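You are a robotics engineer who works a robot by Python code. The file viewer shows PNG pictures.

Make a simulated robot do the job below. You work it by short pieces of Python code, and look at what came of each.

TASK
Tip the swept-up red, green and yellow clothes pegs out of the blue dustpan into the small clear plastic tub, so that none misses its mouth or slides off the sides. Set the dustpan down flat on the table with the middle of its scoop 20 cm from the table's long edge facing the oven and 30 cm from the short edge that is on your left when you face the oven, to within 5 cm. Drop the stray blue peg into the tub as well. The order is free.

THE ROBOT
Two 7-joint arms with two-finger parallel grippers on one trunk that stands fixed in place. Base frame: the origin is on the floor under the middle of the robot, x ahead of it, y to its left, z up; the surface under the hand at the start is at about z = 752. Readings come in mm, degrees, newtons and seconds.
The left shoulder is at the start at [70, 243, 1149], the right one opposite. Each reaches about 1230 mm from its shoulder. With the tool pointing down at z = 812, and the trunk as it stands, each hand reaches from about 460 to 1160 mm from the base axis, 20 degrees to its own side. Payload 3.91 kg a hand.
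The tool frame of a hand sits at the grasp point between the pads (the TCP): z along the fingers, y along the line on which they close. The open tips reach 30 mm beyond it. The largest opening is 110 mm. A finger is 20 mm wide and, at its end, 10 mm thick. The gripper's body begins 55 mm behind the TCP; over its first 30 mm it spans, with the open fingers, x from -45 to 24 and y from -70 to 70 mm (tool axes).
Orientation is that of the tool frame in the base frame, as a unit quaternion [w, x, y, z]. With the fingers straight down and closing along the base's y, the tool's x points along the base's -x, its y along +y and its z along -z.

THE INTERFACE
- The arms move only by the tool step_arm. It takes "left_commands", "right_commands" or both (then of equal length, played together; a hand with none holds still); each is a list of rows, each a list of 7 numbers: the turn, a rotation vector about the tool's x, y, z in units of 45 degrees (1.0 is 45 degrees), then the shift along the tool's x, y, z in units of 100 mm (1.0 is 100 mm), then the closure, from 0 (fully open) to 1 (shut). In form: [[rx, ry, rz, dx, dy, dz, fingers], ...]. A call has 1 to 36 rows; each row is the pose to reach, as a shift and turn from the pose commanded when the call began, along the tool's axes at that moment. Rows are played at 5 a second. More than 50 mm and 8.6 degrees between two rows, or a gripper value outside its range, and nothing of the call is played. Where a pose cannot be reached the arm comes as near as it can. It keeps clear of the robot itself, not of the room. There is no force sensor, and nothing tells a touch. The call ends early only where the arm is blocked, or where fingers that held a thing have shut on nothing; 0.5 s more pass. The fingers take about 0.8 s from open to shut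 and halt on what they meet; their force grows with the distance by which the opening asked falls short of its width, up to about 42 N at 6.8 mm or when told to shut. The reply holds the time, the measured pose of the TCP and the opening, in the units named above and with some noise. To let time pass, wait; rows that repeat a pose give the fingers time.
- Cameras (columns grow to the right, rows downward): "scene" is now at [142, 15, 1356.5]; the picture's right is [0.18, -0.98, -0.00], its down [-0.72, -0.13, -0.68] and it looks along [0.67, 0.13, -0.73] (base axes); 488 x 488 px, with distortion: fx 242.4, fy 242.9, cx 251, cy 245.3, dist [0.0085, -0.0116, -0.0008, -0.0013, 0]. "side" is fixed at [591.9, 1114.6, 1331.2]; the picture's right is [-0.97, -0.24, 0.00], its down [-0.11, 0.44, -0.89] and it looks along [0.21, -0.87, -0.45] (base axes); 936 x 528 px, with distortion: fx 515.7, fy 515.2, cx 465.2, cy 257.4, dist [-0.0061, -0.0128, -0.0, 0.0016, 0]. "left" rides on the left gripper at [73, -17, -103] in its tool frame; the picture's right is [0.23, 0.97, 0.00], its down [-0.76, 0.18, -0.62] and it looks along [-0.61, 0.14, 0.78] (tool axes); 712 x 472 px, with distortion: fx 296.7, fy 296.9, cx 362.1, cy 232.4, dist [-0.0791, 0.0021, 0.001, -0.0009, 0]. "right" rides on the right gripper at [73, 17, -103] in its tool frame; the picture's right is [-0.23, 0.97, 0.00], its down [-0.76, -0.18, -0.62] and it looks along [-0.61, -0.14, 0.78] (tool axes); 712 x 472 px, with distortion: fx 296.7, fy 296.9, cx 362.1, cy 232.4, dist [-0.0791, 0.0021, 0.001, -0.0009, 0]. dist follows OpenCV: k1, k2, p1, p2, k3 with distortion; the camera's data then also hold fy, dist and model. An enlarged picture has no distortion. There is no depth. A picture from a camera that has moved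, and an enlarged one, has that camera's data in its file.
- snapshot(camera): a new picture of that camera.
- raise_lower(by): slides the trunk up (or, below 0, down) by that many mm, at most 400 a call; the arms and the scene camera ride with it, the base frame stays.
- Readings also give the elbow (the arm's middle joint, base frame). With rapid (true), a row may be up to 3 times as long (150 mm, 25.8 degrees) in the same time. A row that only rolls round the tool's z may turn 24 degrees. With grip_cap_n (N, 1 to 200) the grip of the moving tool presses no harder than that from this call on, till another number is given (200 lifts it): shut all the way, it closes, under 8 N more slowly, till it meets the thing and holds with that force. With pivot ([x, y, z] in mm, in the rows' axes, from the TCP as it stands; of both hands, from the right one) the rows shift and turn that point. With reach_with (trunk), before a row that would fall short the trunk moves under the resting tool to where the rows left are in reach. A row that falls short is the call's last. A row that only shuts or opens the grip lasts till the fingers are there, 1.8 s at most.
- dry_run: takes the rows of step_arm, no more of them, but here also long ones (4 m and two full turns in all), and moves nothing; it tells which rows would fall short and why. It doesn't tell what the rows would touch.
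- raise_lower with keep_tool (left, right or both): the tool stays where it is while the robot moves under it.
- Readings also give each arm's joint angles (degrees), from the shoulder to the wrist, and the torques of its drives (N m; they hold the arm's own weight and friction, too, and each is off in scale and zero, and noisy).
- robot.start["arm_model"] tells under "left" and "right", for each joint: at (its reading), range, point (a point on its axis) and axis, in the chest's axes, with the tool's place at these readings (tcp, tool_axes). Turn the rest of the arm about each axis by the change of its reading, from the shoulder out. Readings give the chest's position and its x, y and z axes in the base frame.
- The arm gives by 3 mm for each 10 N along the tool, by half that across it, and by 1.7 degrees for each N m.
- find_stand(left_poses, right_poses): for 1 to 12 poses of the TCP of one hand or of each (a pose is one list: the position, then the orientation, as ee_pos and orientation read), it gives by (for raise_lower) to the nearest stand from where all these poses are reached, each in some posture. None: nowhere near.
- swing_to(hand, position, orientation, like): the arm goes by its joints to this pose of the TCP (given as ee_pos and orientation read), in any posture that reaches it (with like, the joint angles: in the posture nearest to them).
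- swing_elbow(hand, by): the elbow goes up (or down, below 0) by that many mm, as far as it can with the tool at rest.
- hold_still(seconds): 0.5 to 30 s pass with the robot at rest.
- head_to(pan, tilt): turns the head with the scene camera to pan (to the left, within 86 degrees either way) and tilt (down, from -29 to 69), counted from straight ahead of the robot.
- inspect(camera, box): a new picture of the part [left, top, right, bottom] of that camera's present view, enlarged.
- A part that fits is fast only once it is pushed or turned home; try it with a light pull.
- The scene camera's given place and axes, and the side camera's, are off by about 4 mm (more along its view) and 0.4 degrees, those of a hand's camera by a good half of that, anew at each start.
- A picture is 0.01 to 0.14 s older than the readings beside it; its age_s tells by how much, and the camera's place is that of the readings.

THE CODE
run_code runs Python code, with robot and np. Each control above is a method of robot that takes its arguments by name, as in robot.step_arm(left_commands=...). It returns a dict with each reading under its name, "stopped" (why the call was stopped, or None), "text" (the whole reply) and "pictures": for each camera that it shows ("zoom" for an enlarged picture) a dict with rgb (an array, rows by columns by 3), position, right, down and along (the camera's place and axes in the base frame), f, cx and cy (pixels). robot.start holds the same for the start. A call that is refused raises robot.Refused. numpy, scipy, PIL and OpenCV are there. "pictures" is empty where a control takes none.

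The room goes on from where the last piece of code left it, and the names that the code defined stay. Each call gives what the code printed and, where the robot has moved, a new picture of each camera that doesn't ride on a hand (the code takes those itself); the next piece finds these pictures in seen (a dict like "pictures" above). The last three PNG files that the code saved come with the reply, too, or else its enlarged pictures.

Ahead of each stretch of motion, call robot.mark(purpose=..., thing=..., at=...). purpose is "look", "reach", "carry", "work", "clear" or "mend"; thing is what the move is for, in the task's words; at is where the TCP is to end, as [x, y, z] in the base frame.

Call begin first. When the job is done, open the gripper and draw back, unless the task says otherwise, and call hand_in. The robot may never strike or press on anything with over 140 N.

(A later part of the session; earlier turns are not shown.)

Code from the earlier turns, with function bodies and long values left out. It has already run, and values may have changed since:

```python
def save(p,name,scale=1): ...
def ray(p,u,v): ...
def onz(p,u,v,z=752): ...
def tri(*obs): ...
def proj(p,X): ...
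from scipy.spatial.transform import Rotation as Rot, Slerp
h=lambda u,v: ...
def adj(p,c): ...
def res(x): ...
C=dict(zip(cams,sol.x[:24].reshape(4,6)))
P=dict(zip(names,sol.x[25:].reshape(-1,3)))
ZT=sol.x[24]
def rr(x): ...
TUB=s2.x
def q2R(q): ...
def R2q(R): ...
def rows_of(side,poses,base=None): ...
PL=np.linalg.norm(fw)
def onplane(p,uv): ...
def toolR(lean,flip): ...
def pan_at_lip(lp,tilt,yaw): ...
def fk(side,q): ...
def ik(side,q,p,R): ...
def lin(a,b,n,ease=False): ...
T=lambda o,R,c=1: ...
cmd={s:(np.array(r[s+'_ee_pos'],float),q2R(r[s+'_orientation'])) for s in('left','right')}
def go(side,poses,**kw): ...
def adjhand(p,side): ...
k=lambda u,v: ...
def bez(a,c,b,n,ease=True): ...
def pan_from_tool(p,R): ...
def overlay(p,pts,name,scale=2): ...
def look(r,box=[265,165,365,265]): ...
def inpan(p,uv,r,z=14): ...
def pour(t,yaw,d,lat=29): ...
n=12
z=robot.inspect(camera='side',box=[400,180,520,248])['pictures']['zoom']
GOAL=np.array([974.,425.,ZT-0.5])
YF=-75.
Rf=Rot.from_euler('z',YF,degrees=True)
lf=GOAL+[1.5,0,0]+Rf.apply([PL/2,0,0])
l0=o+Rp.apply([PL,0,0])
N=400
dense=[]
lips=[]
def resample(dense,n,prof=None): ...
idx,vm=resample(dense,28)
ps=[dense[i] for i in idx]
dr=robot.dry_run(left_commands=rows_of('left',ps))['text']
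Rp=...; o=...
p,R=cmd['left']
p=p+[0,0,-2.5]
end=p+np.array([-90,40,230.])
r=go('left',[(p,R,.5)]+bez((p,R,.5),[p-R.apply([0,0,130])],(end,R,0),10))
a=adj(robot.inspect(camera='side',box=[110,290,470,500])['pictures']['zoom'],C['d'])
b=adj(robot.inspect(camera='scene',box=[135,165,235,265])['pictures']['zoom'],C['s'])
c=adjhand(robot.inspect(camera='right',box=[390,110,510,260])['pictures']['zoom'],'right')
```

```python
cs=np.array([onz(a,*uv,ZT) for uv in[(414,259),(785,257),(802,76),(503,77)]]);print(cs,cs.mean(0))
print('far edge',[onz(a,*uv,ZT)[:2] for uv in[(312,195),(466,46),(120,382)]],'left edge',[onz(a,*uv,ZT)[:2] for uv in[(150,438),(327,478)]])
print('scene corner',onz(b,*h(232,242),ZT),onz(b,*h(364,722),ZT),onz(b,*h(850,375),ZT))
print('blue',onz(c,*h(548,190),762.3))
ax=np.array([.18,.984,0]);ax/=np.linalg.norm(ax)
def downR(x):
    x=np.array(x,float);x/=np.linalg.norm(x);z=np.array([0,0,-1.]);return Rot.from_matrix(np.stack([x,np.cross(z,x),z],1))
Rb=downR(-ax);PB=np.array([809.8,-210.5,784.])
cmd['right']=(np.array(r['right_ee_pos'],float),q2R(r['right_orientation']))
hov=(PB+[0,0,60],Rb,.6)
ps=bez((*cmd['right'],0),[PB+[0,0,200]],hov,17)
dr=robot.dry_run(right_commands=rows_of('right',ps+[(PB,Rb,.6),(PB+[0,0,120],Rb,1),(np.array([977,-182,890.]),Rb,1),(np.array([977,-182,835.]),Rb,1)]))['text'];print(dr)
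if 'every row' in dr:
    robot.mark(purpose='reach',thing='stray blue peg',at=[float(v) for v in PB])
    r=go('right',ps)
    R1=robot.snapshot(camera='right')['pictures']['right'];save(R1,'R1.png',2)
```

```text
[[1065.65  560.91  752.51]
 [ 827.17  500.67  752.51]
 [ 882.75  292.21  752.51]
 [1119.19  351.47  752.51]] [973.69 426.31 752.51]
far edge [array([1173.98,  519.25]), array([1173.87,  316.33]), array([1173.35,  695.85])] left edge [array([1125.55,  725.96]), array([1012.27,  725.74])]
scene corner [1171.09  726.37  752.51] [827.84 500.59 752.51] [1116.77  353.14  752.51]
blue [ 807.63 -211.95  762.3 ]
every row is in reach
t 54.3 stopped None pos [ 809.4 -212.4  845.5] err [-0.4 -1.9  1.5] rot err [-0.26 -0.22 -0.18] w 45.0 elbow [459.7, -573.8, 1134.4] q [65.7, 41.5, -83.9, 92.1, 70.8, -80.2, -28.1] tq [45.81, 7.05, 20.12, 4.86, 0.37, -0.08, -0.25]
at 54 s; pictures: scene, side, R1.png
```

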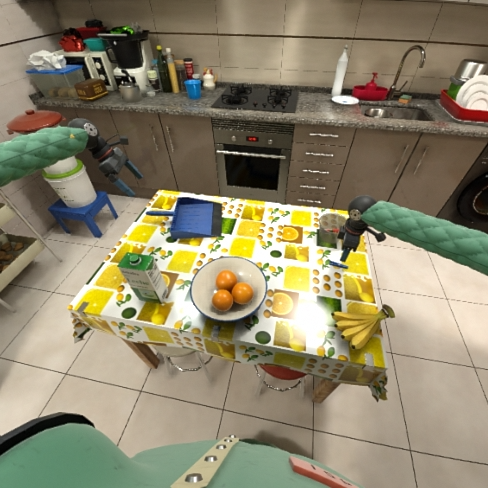

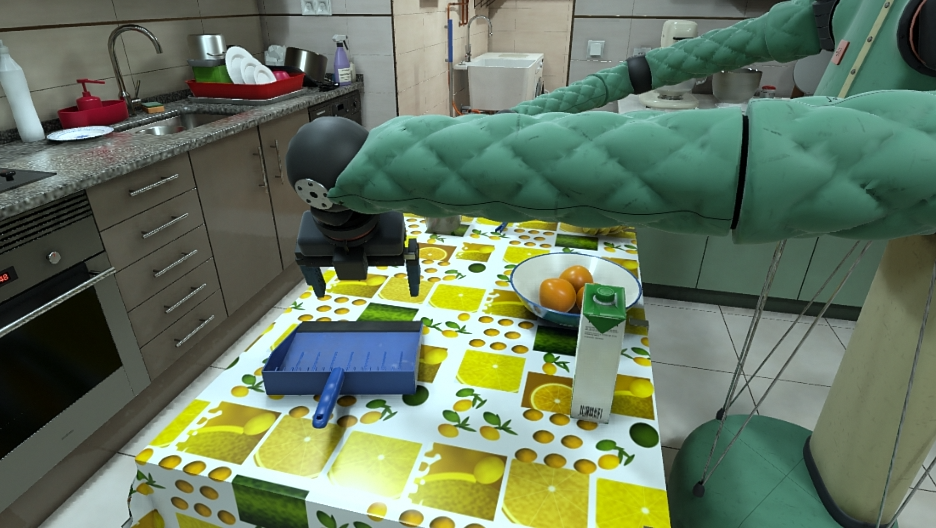

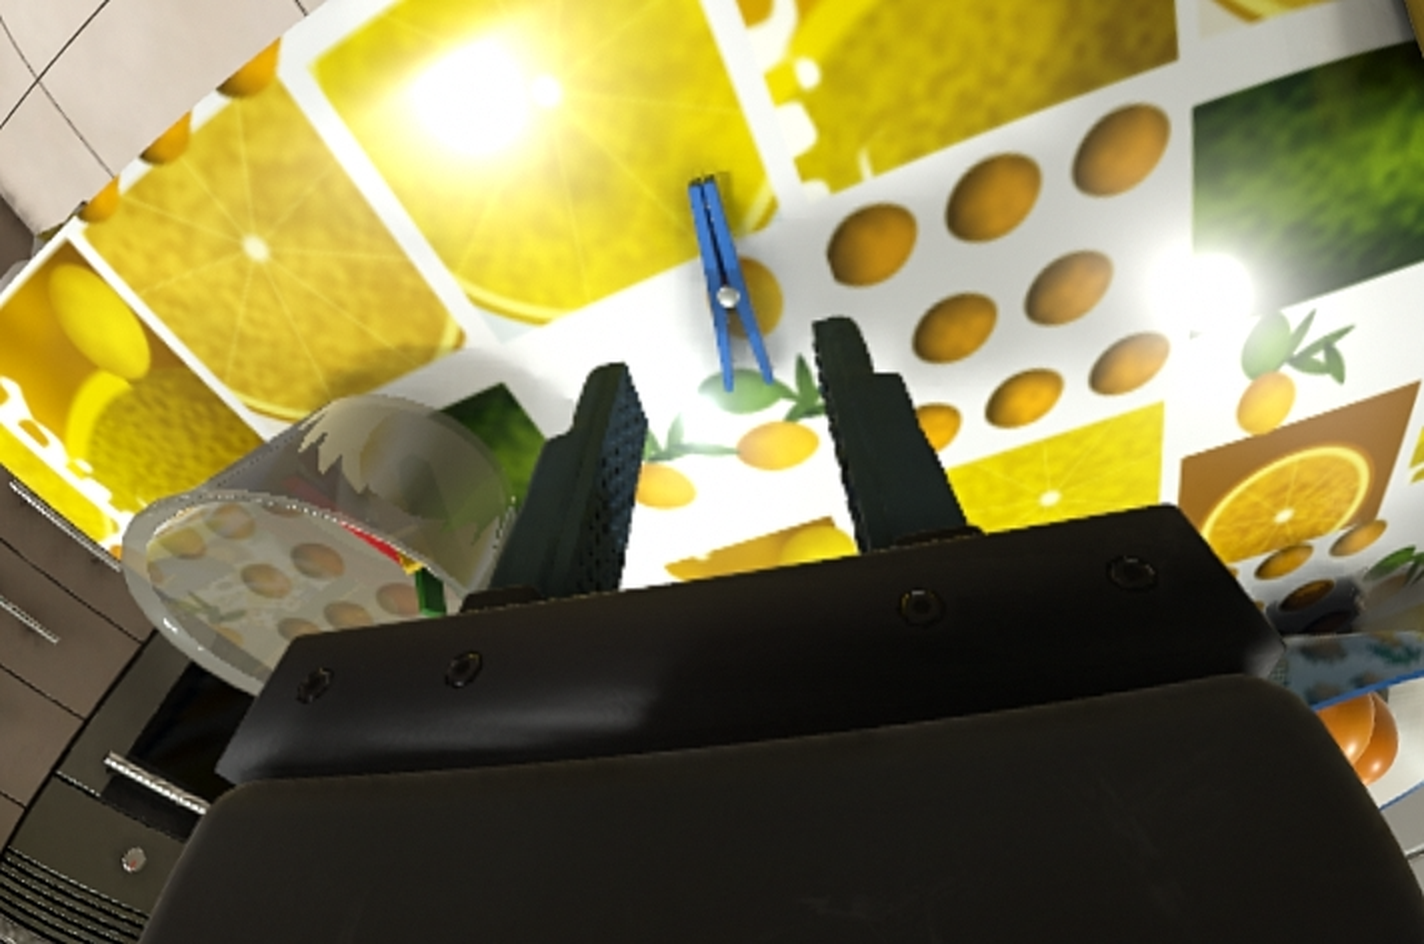

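```python
p=adjhand(R1,'right')
sp=onz(p,*h(729,297),762.3);tp=onz(p,*h(701,183),762);tl=(onz(p,*h(728,391),762)+onz(p,*h(769,383),762))/2
print(sp,tp,tl,(tl-tp)/np.linalg.norm(tl-tp),onz(p,*h(256,247),ZT),P['T_lem3'],onz(p,*h(502,382),ZT),P['T_g3'])
assert np.linalg.norm(sp[:2]-PB[:2])<5
PB2=np.r_[(sp[:2]+PB[:2])/2+[.3,1.0],783.7]
r=go('right',lin((*cmd['right'],.6),(PB2,Rb,.68),7,ease=True))
R2=robot.snapshot(camera='right')['pictures']['right'];save(R2,'R2.png',2)
b=adj(robot.inspect(camera='scene',box=[305,215,375,285])['pictures']['zoom'],C['s']);save(b,'b.png',2)
```

```text
[ 810.57 -210.64  762.3 ] [ 803.93 -247.05  762.  ] [ 817.88 -175.69  762.  ] [0.19 0.98 0.  ] [ 954.74 -292.86  752.51] [ 952.41 -290.4   752.53] [ 906.61 -210.86  752.51] [ 904.25 -209.64  752.49]
t 55.9 stopped None pos [ 809.4 -210.6  784.8] err [-1.08 -1.03  1.1 ] rot err [-0.38  0.28 -0.35] w 35.9 elbow [462.2, -561.1, 1112.2] q [63.2, 39.6, -85.8, 87.9, 69.1, -76.4, -29.4] tq [46.68, 7.21, 20.47, 5.41, 0.42, 0.0, -0.25]
at 56 s; pictures: scene, side, R2.png, b.png
```

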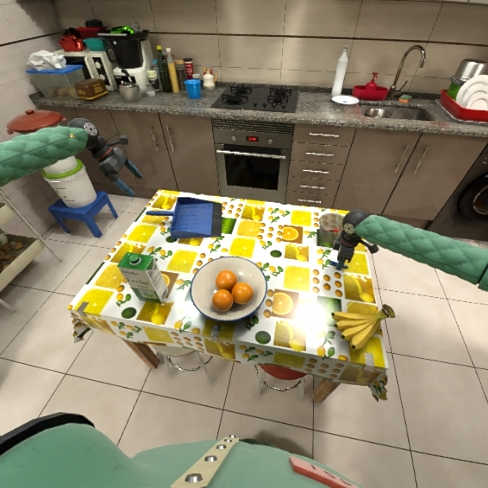

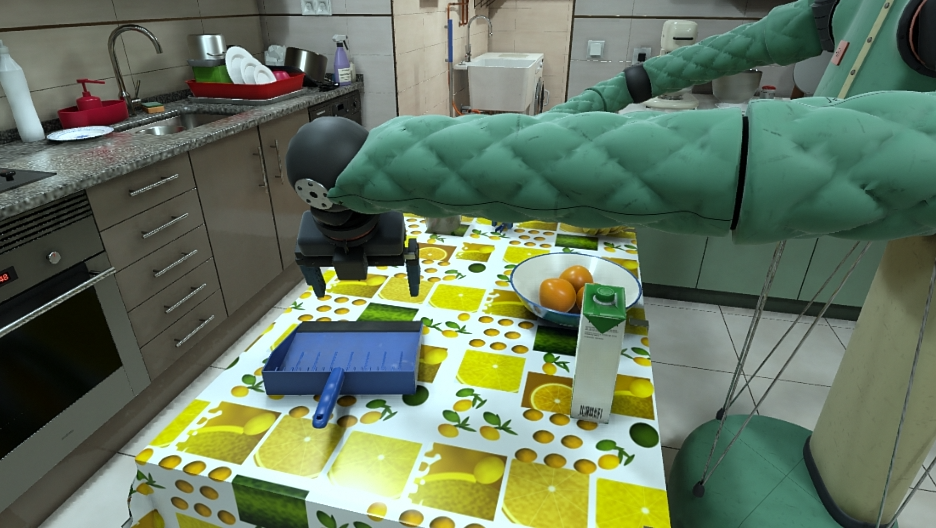

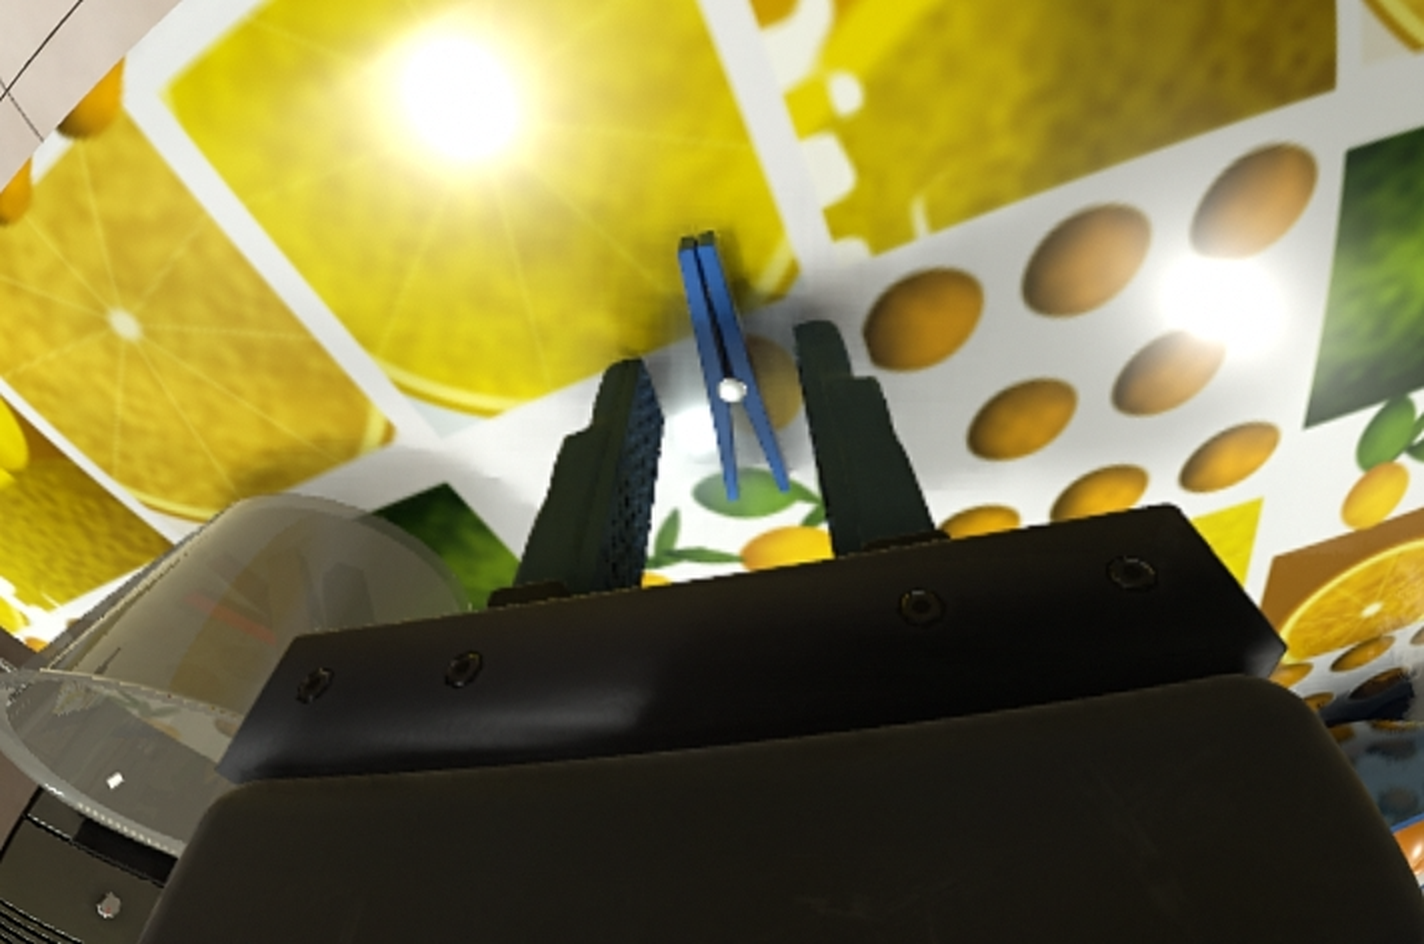

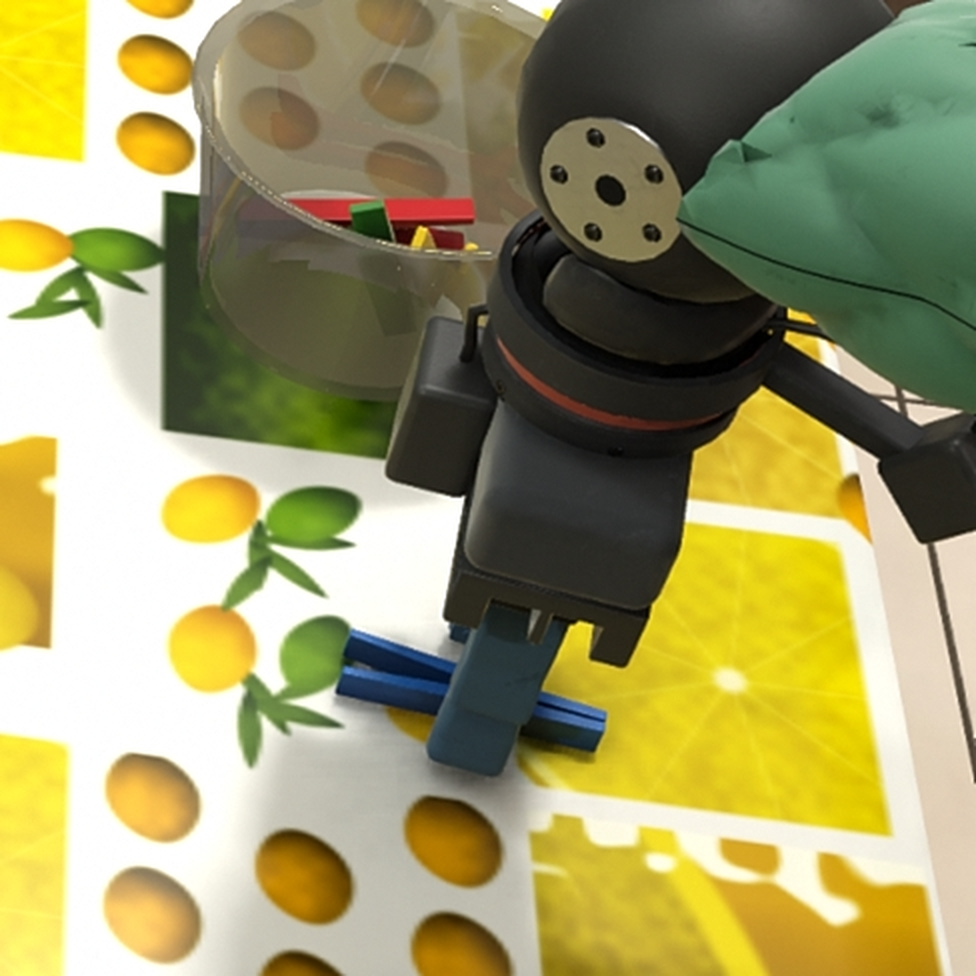

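```python
r=go('right',[(PB2,Rb,1)],grip_cap_n=25)
if 7<r['right_gripper_width']<20:
    DROP=np.array([986.,-182.,843.])
    robot.mark(purpose='carry',thing='stray blue peg, into the clear plastic tub',at=[float(v) for v in DROP])
    ps=bez((PB2,Rb,1),[PB2+[0,0,160],DROP+[0,0,105]],(DROP,Rb,1),16)
    print(np.array([x[0] for x in ps]).round())
    r=go('right',ps)
R3=robot.snapshot(camera='right')['pictures']['right'];save(R3,'R3.png',2)
b=adj(robot.inspect(camera='scene',box=[300,190,380,270])['pictures']['zoom'],C['s']);save(b,'b.png',2)
```

```text
t 57.4 stopped None pos [ 809.6 -210.3  784.9] err [-0.88 -0.73  1.2 ] rot err [-0.15  0.18 -0.18] w 12.0 elbow [462.2, -561.1, 1112.2] q [63.1, 39.7, -85.6, 87.9, 69.2, -76.3, -29.5] tq [45.99, 7.37, 20.38, 5.82, 0.58, -0.28, -0.27]
[[ 811. -210.  789.]
 [ 811. -209.  803.]
 [ 815. -209.  824.]
 [ 822. -208.  847.]
 [ 834. -206.  870.]
 [ 852. -203.  890.]
 [ 874. -200.  905.]
 [ 898. -196.  913.]
 [ 923. -192.  914.]
 [ 944. -189.  908.]
 [ 962. -186.  898.]
 [ 974. -184.  884.]
 [ 982. -183.  869.]
 [ 985. -182.  856.]
 [ 986. -182.  846.]
 [ 986. -182.  843.]]
t 60.9 stopped None pos [ 985.5 -182.8  843.2] err [-0.5 -0.8  0.2] rot err [-0.15  0.18 -0.02] w 12.0 elbow [550.7, -430.9, 1136.9] q [69.8, 24.3, -81.7, 58.4, 74.1, -79.8, -45.3] tq [56.38, 2.85, 17.55, 3.89, 0.3, -0.06, -0.3]
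at 61 s; pictures: scene, side, R3.png, b.png
```

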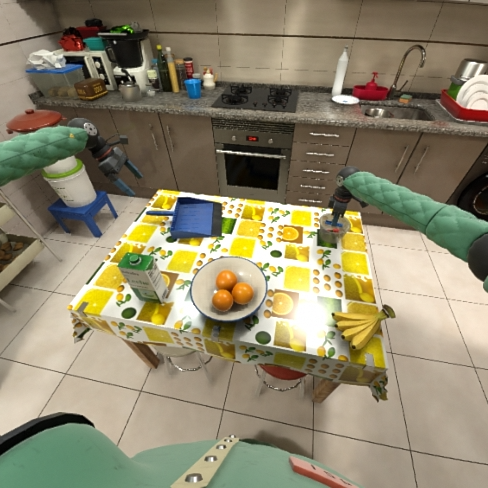

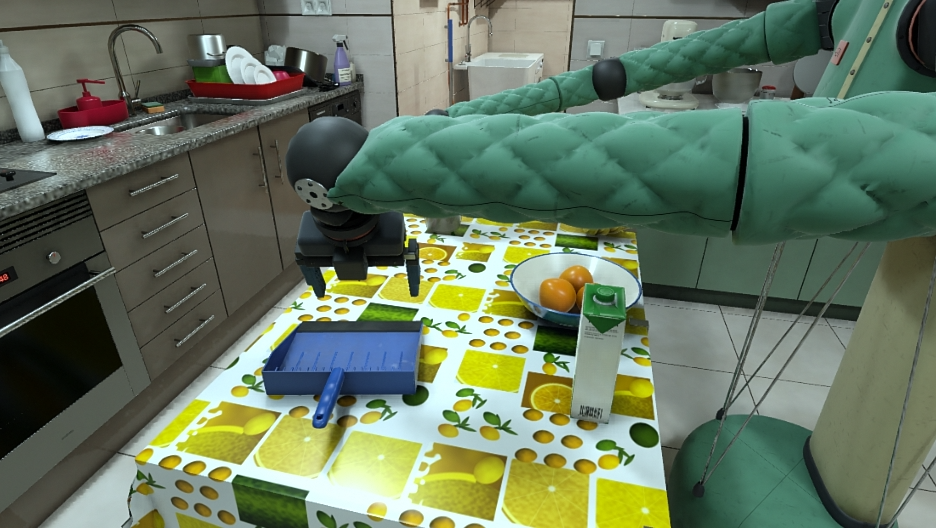

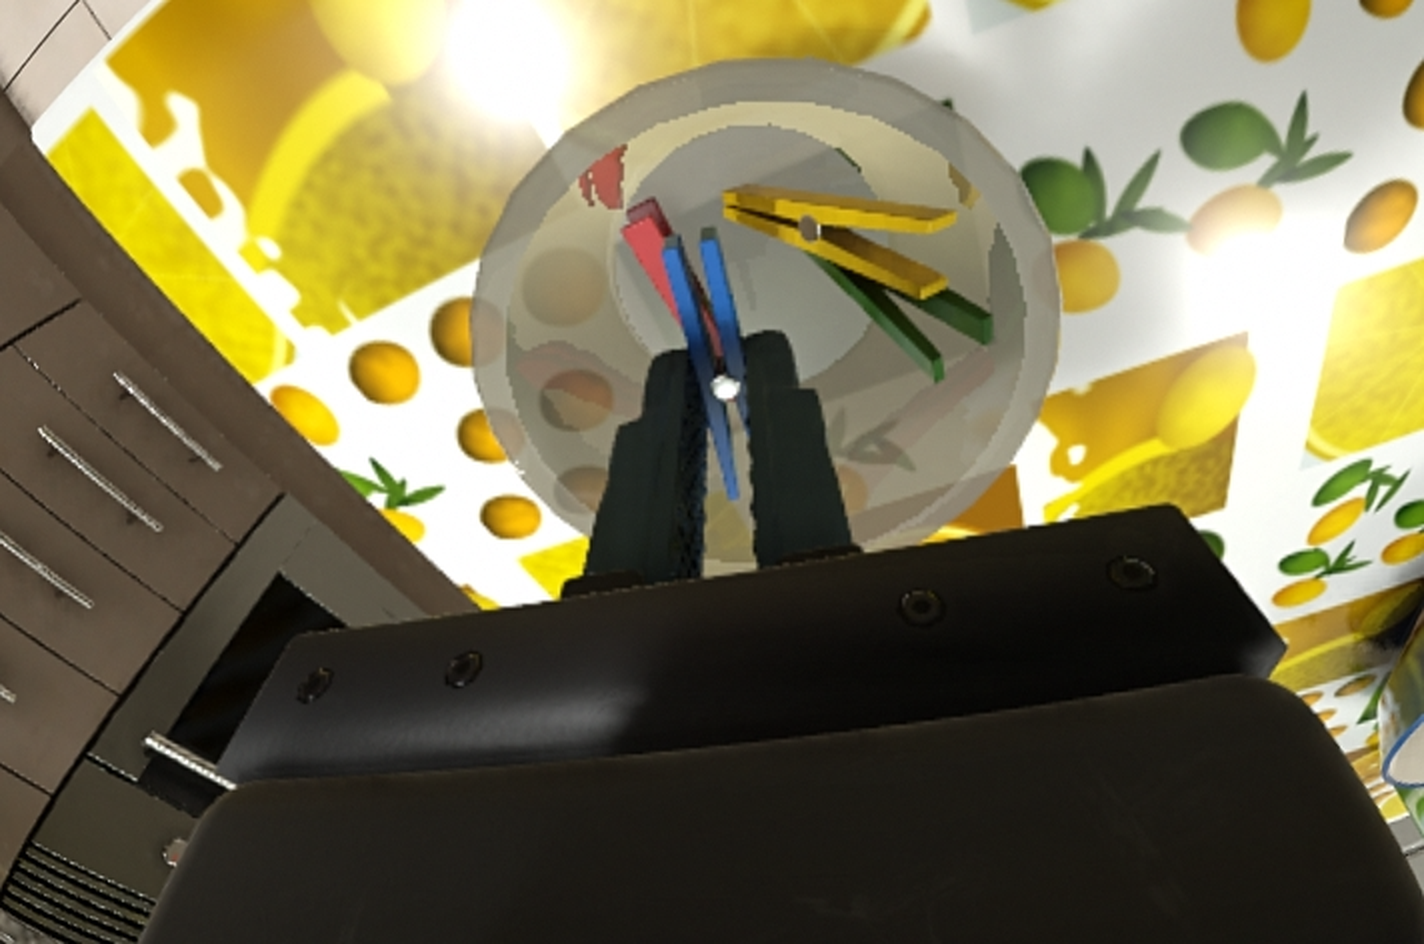

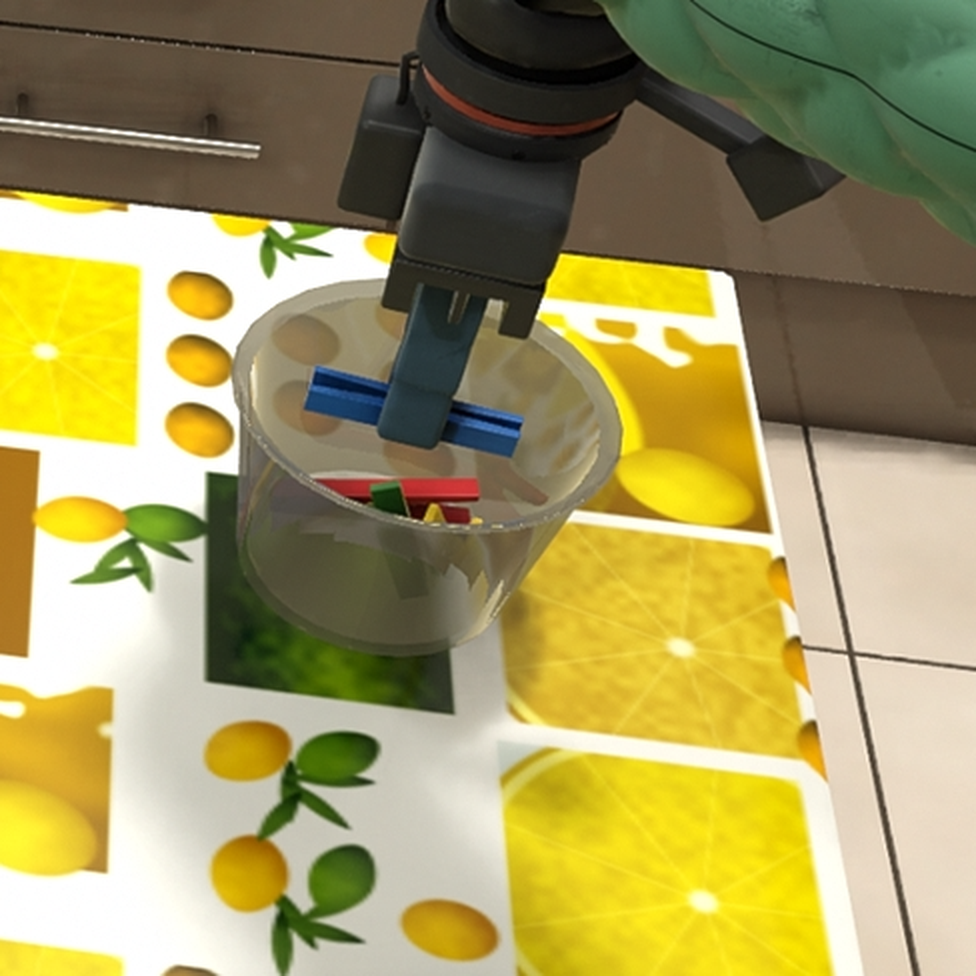

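```python
end=np.array([890.,-240,1040])
robot.mark(purpose='clear',thing='stray blue peg',at=[float(v) for v in end])
ps=bez((DROP,Rb,.7),[DROP+[0,0,150]],(end,Rb,.7),11)
ps=[(p,R,float(np.interp(p[2],[890,1030],[.7,0]))) for p,R,_ in ps]
r=go('right',[(DROP,Rb,.7)]+ps)
R4=robot.snapshot(camera='right')['pictures']['right']
u,v=proj(R4,[977,-182,800])[0]
c=robot.inspect(camera='right',box=[int(u-100),int(v-75),int(u+100),int(v+75)])['pictures']['zoom'];save(c,'c.png',1.5)
b=adj(robot.inspect(camera='scene',box=[300,190,380,270])['pictures']['zoom'],C['s'])
overlay(b,np.array([[TUB[0]+TUB[3]*np.cos(t),TUB[1]+TUB[3]*np.sin(t),TUB[2]] for t in np.linspace(0,6.28,17)]),'b.png',2)
a=robot.inspect(camera='scene',box=[60,110,400,400])['pictures']['zoom'];save(a,'a.png',2)
print(r['left_gripper_width'],r['right_gripper_width'])
```

```text
t 63.9 stopped None pos [ 889.5 -242.3 1040.1] err [-0.5 -2.3  0.1] rot err [ 0.07 -0.09 -0.18] w 110.0 elbow [494.1, -569.2, 1226.0] q [77.6, 40.8, -78.7, 86.5, 80.2, -91.9, -34.9] tq [49.85, 2.4, 22.28, 2.08, 0.51, -0.13, -0.4]
108.8 110.0
at 64 s; pictures: scene, side, c.png, b.png, a.png
```

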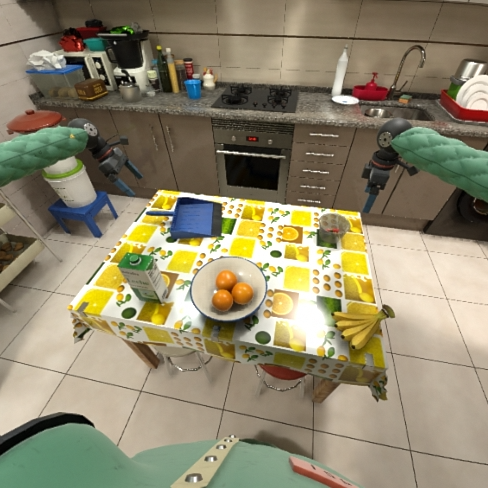

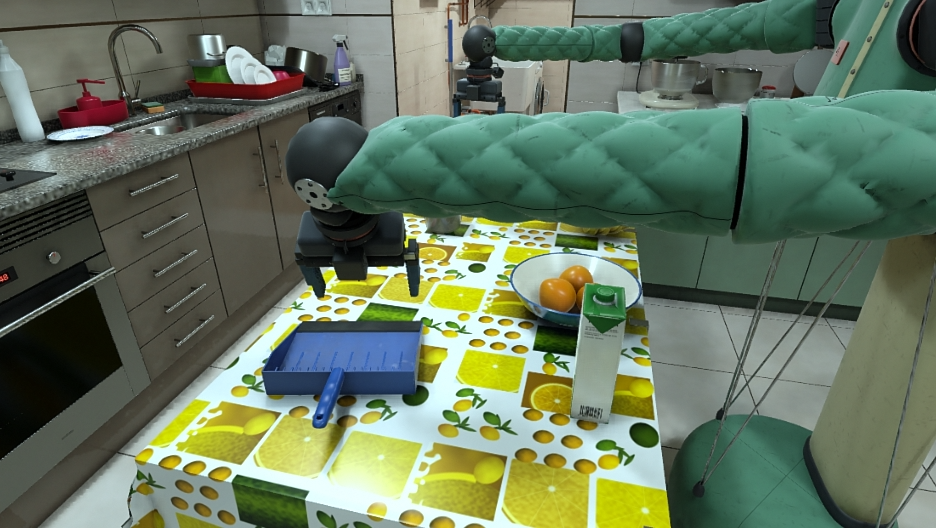

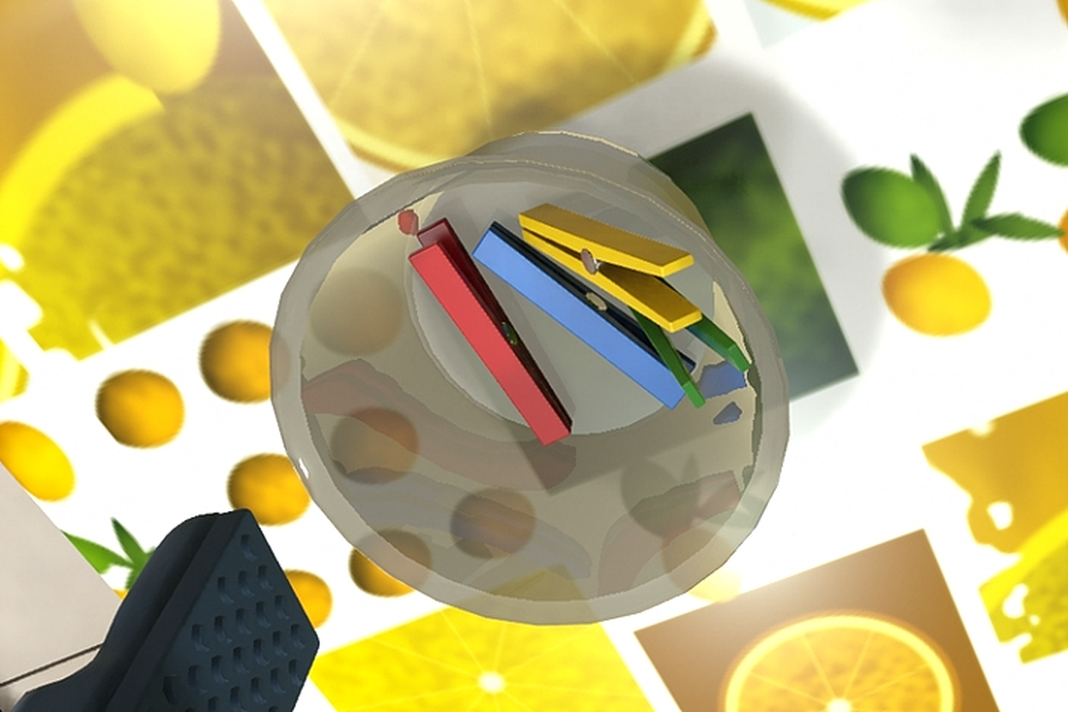

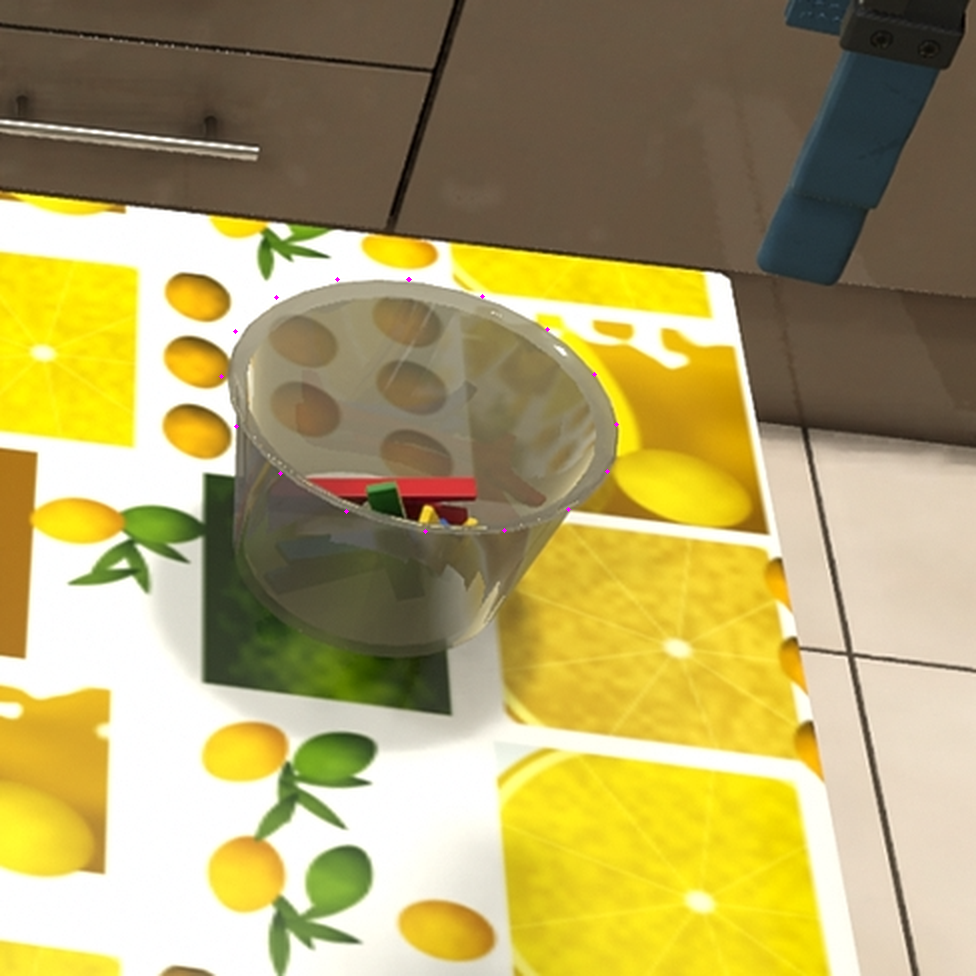

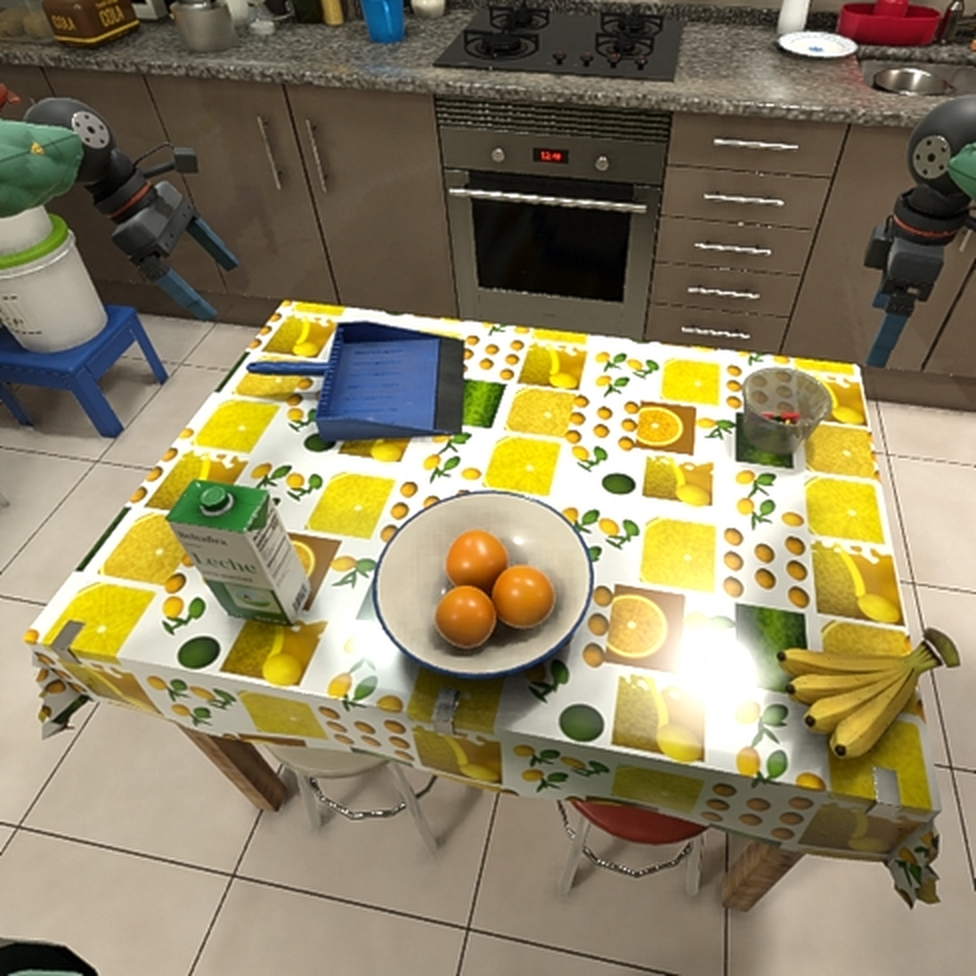

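Request:
hand_in()

```text
Handed in.
```

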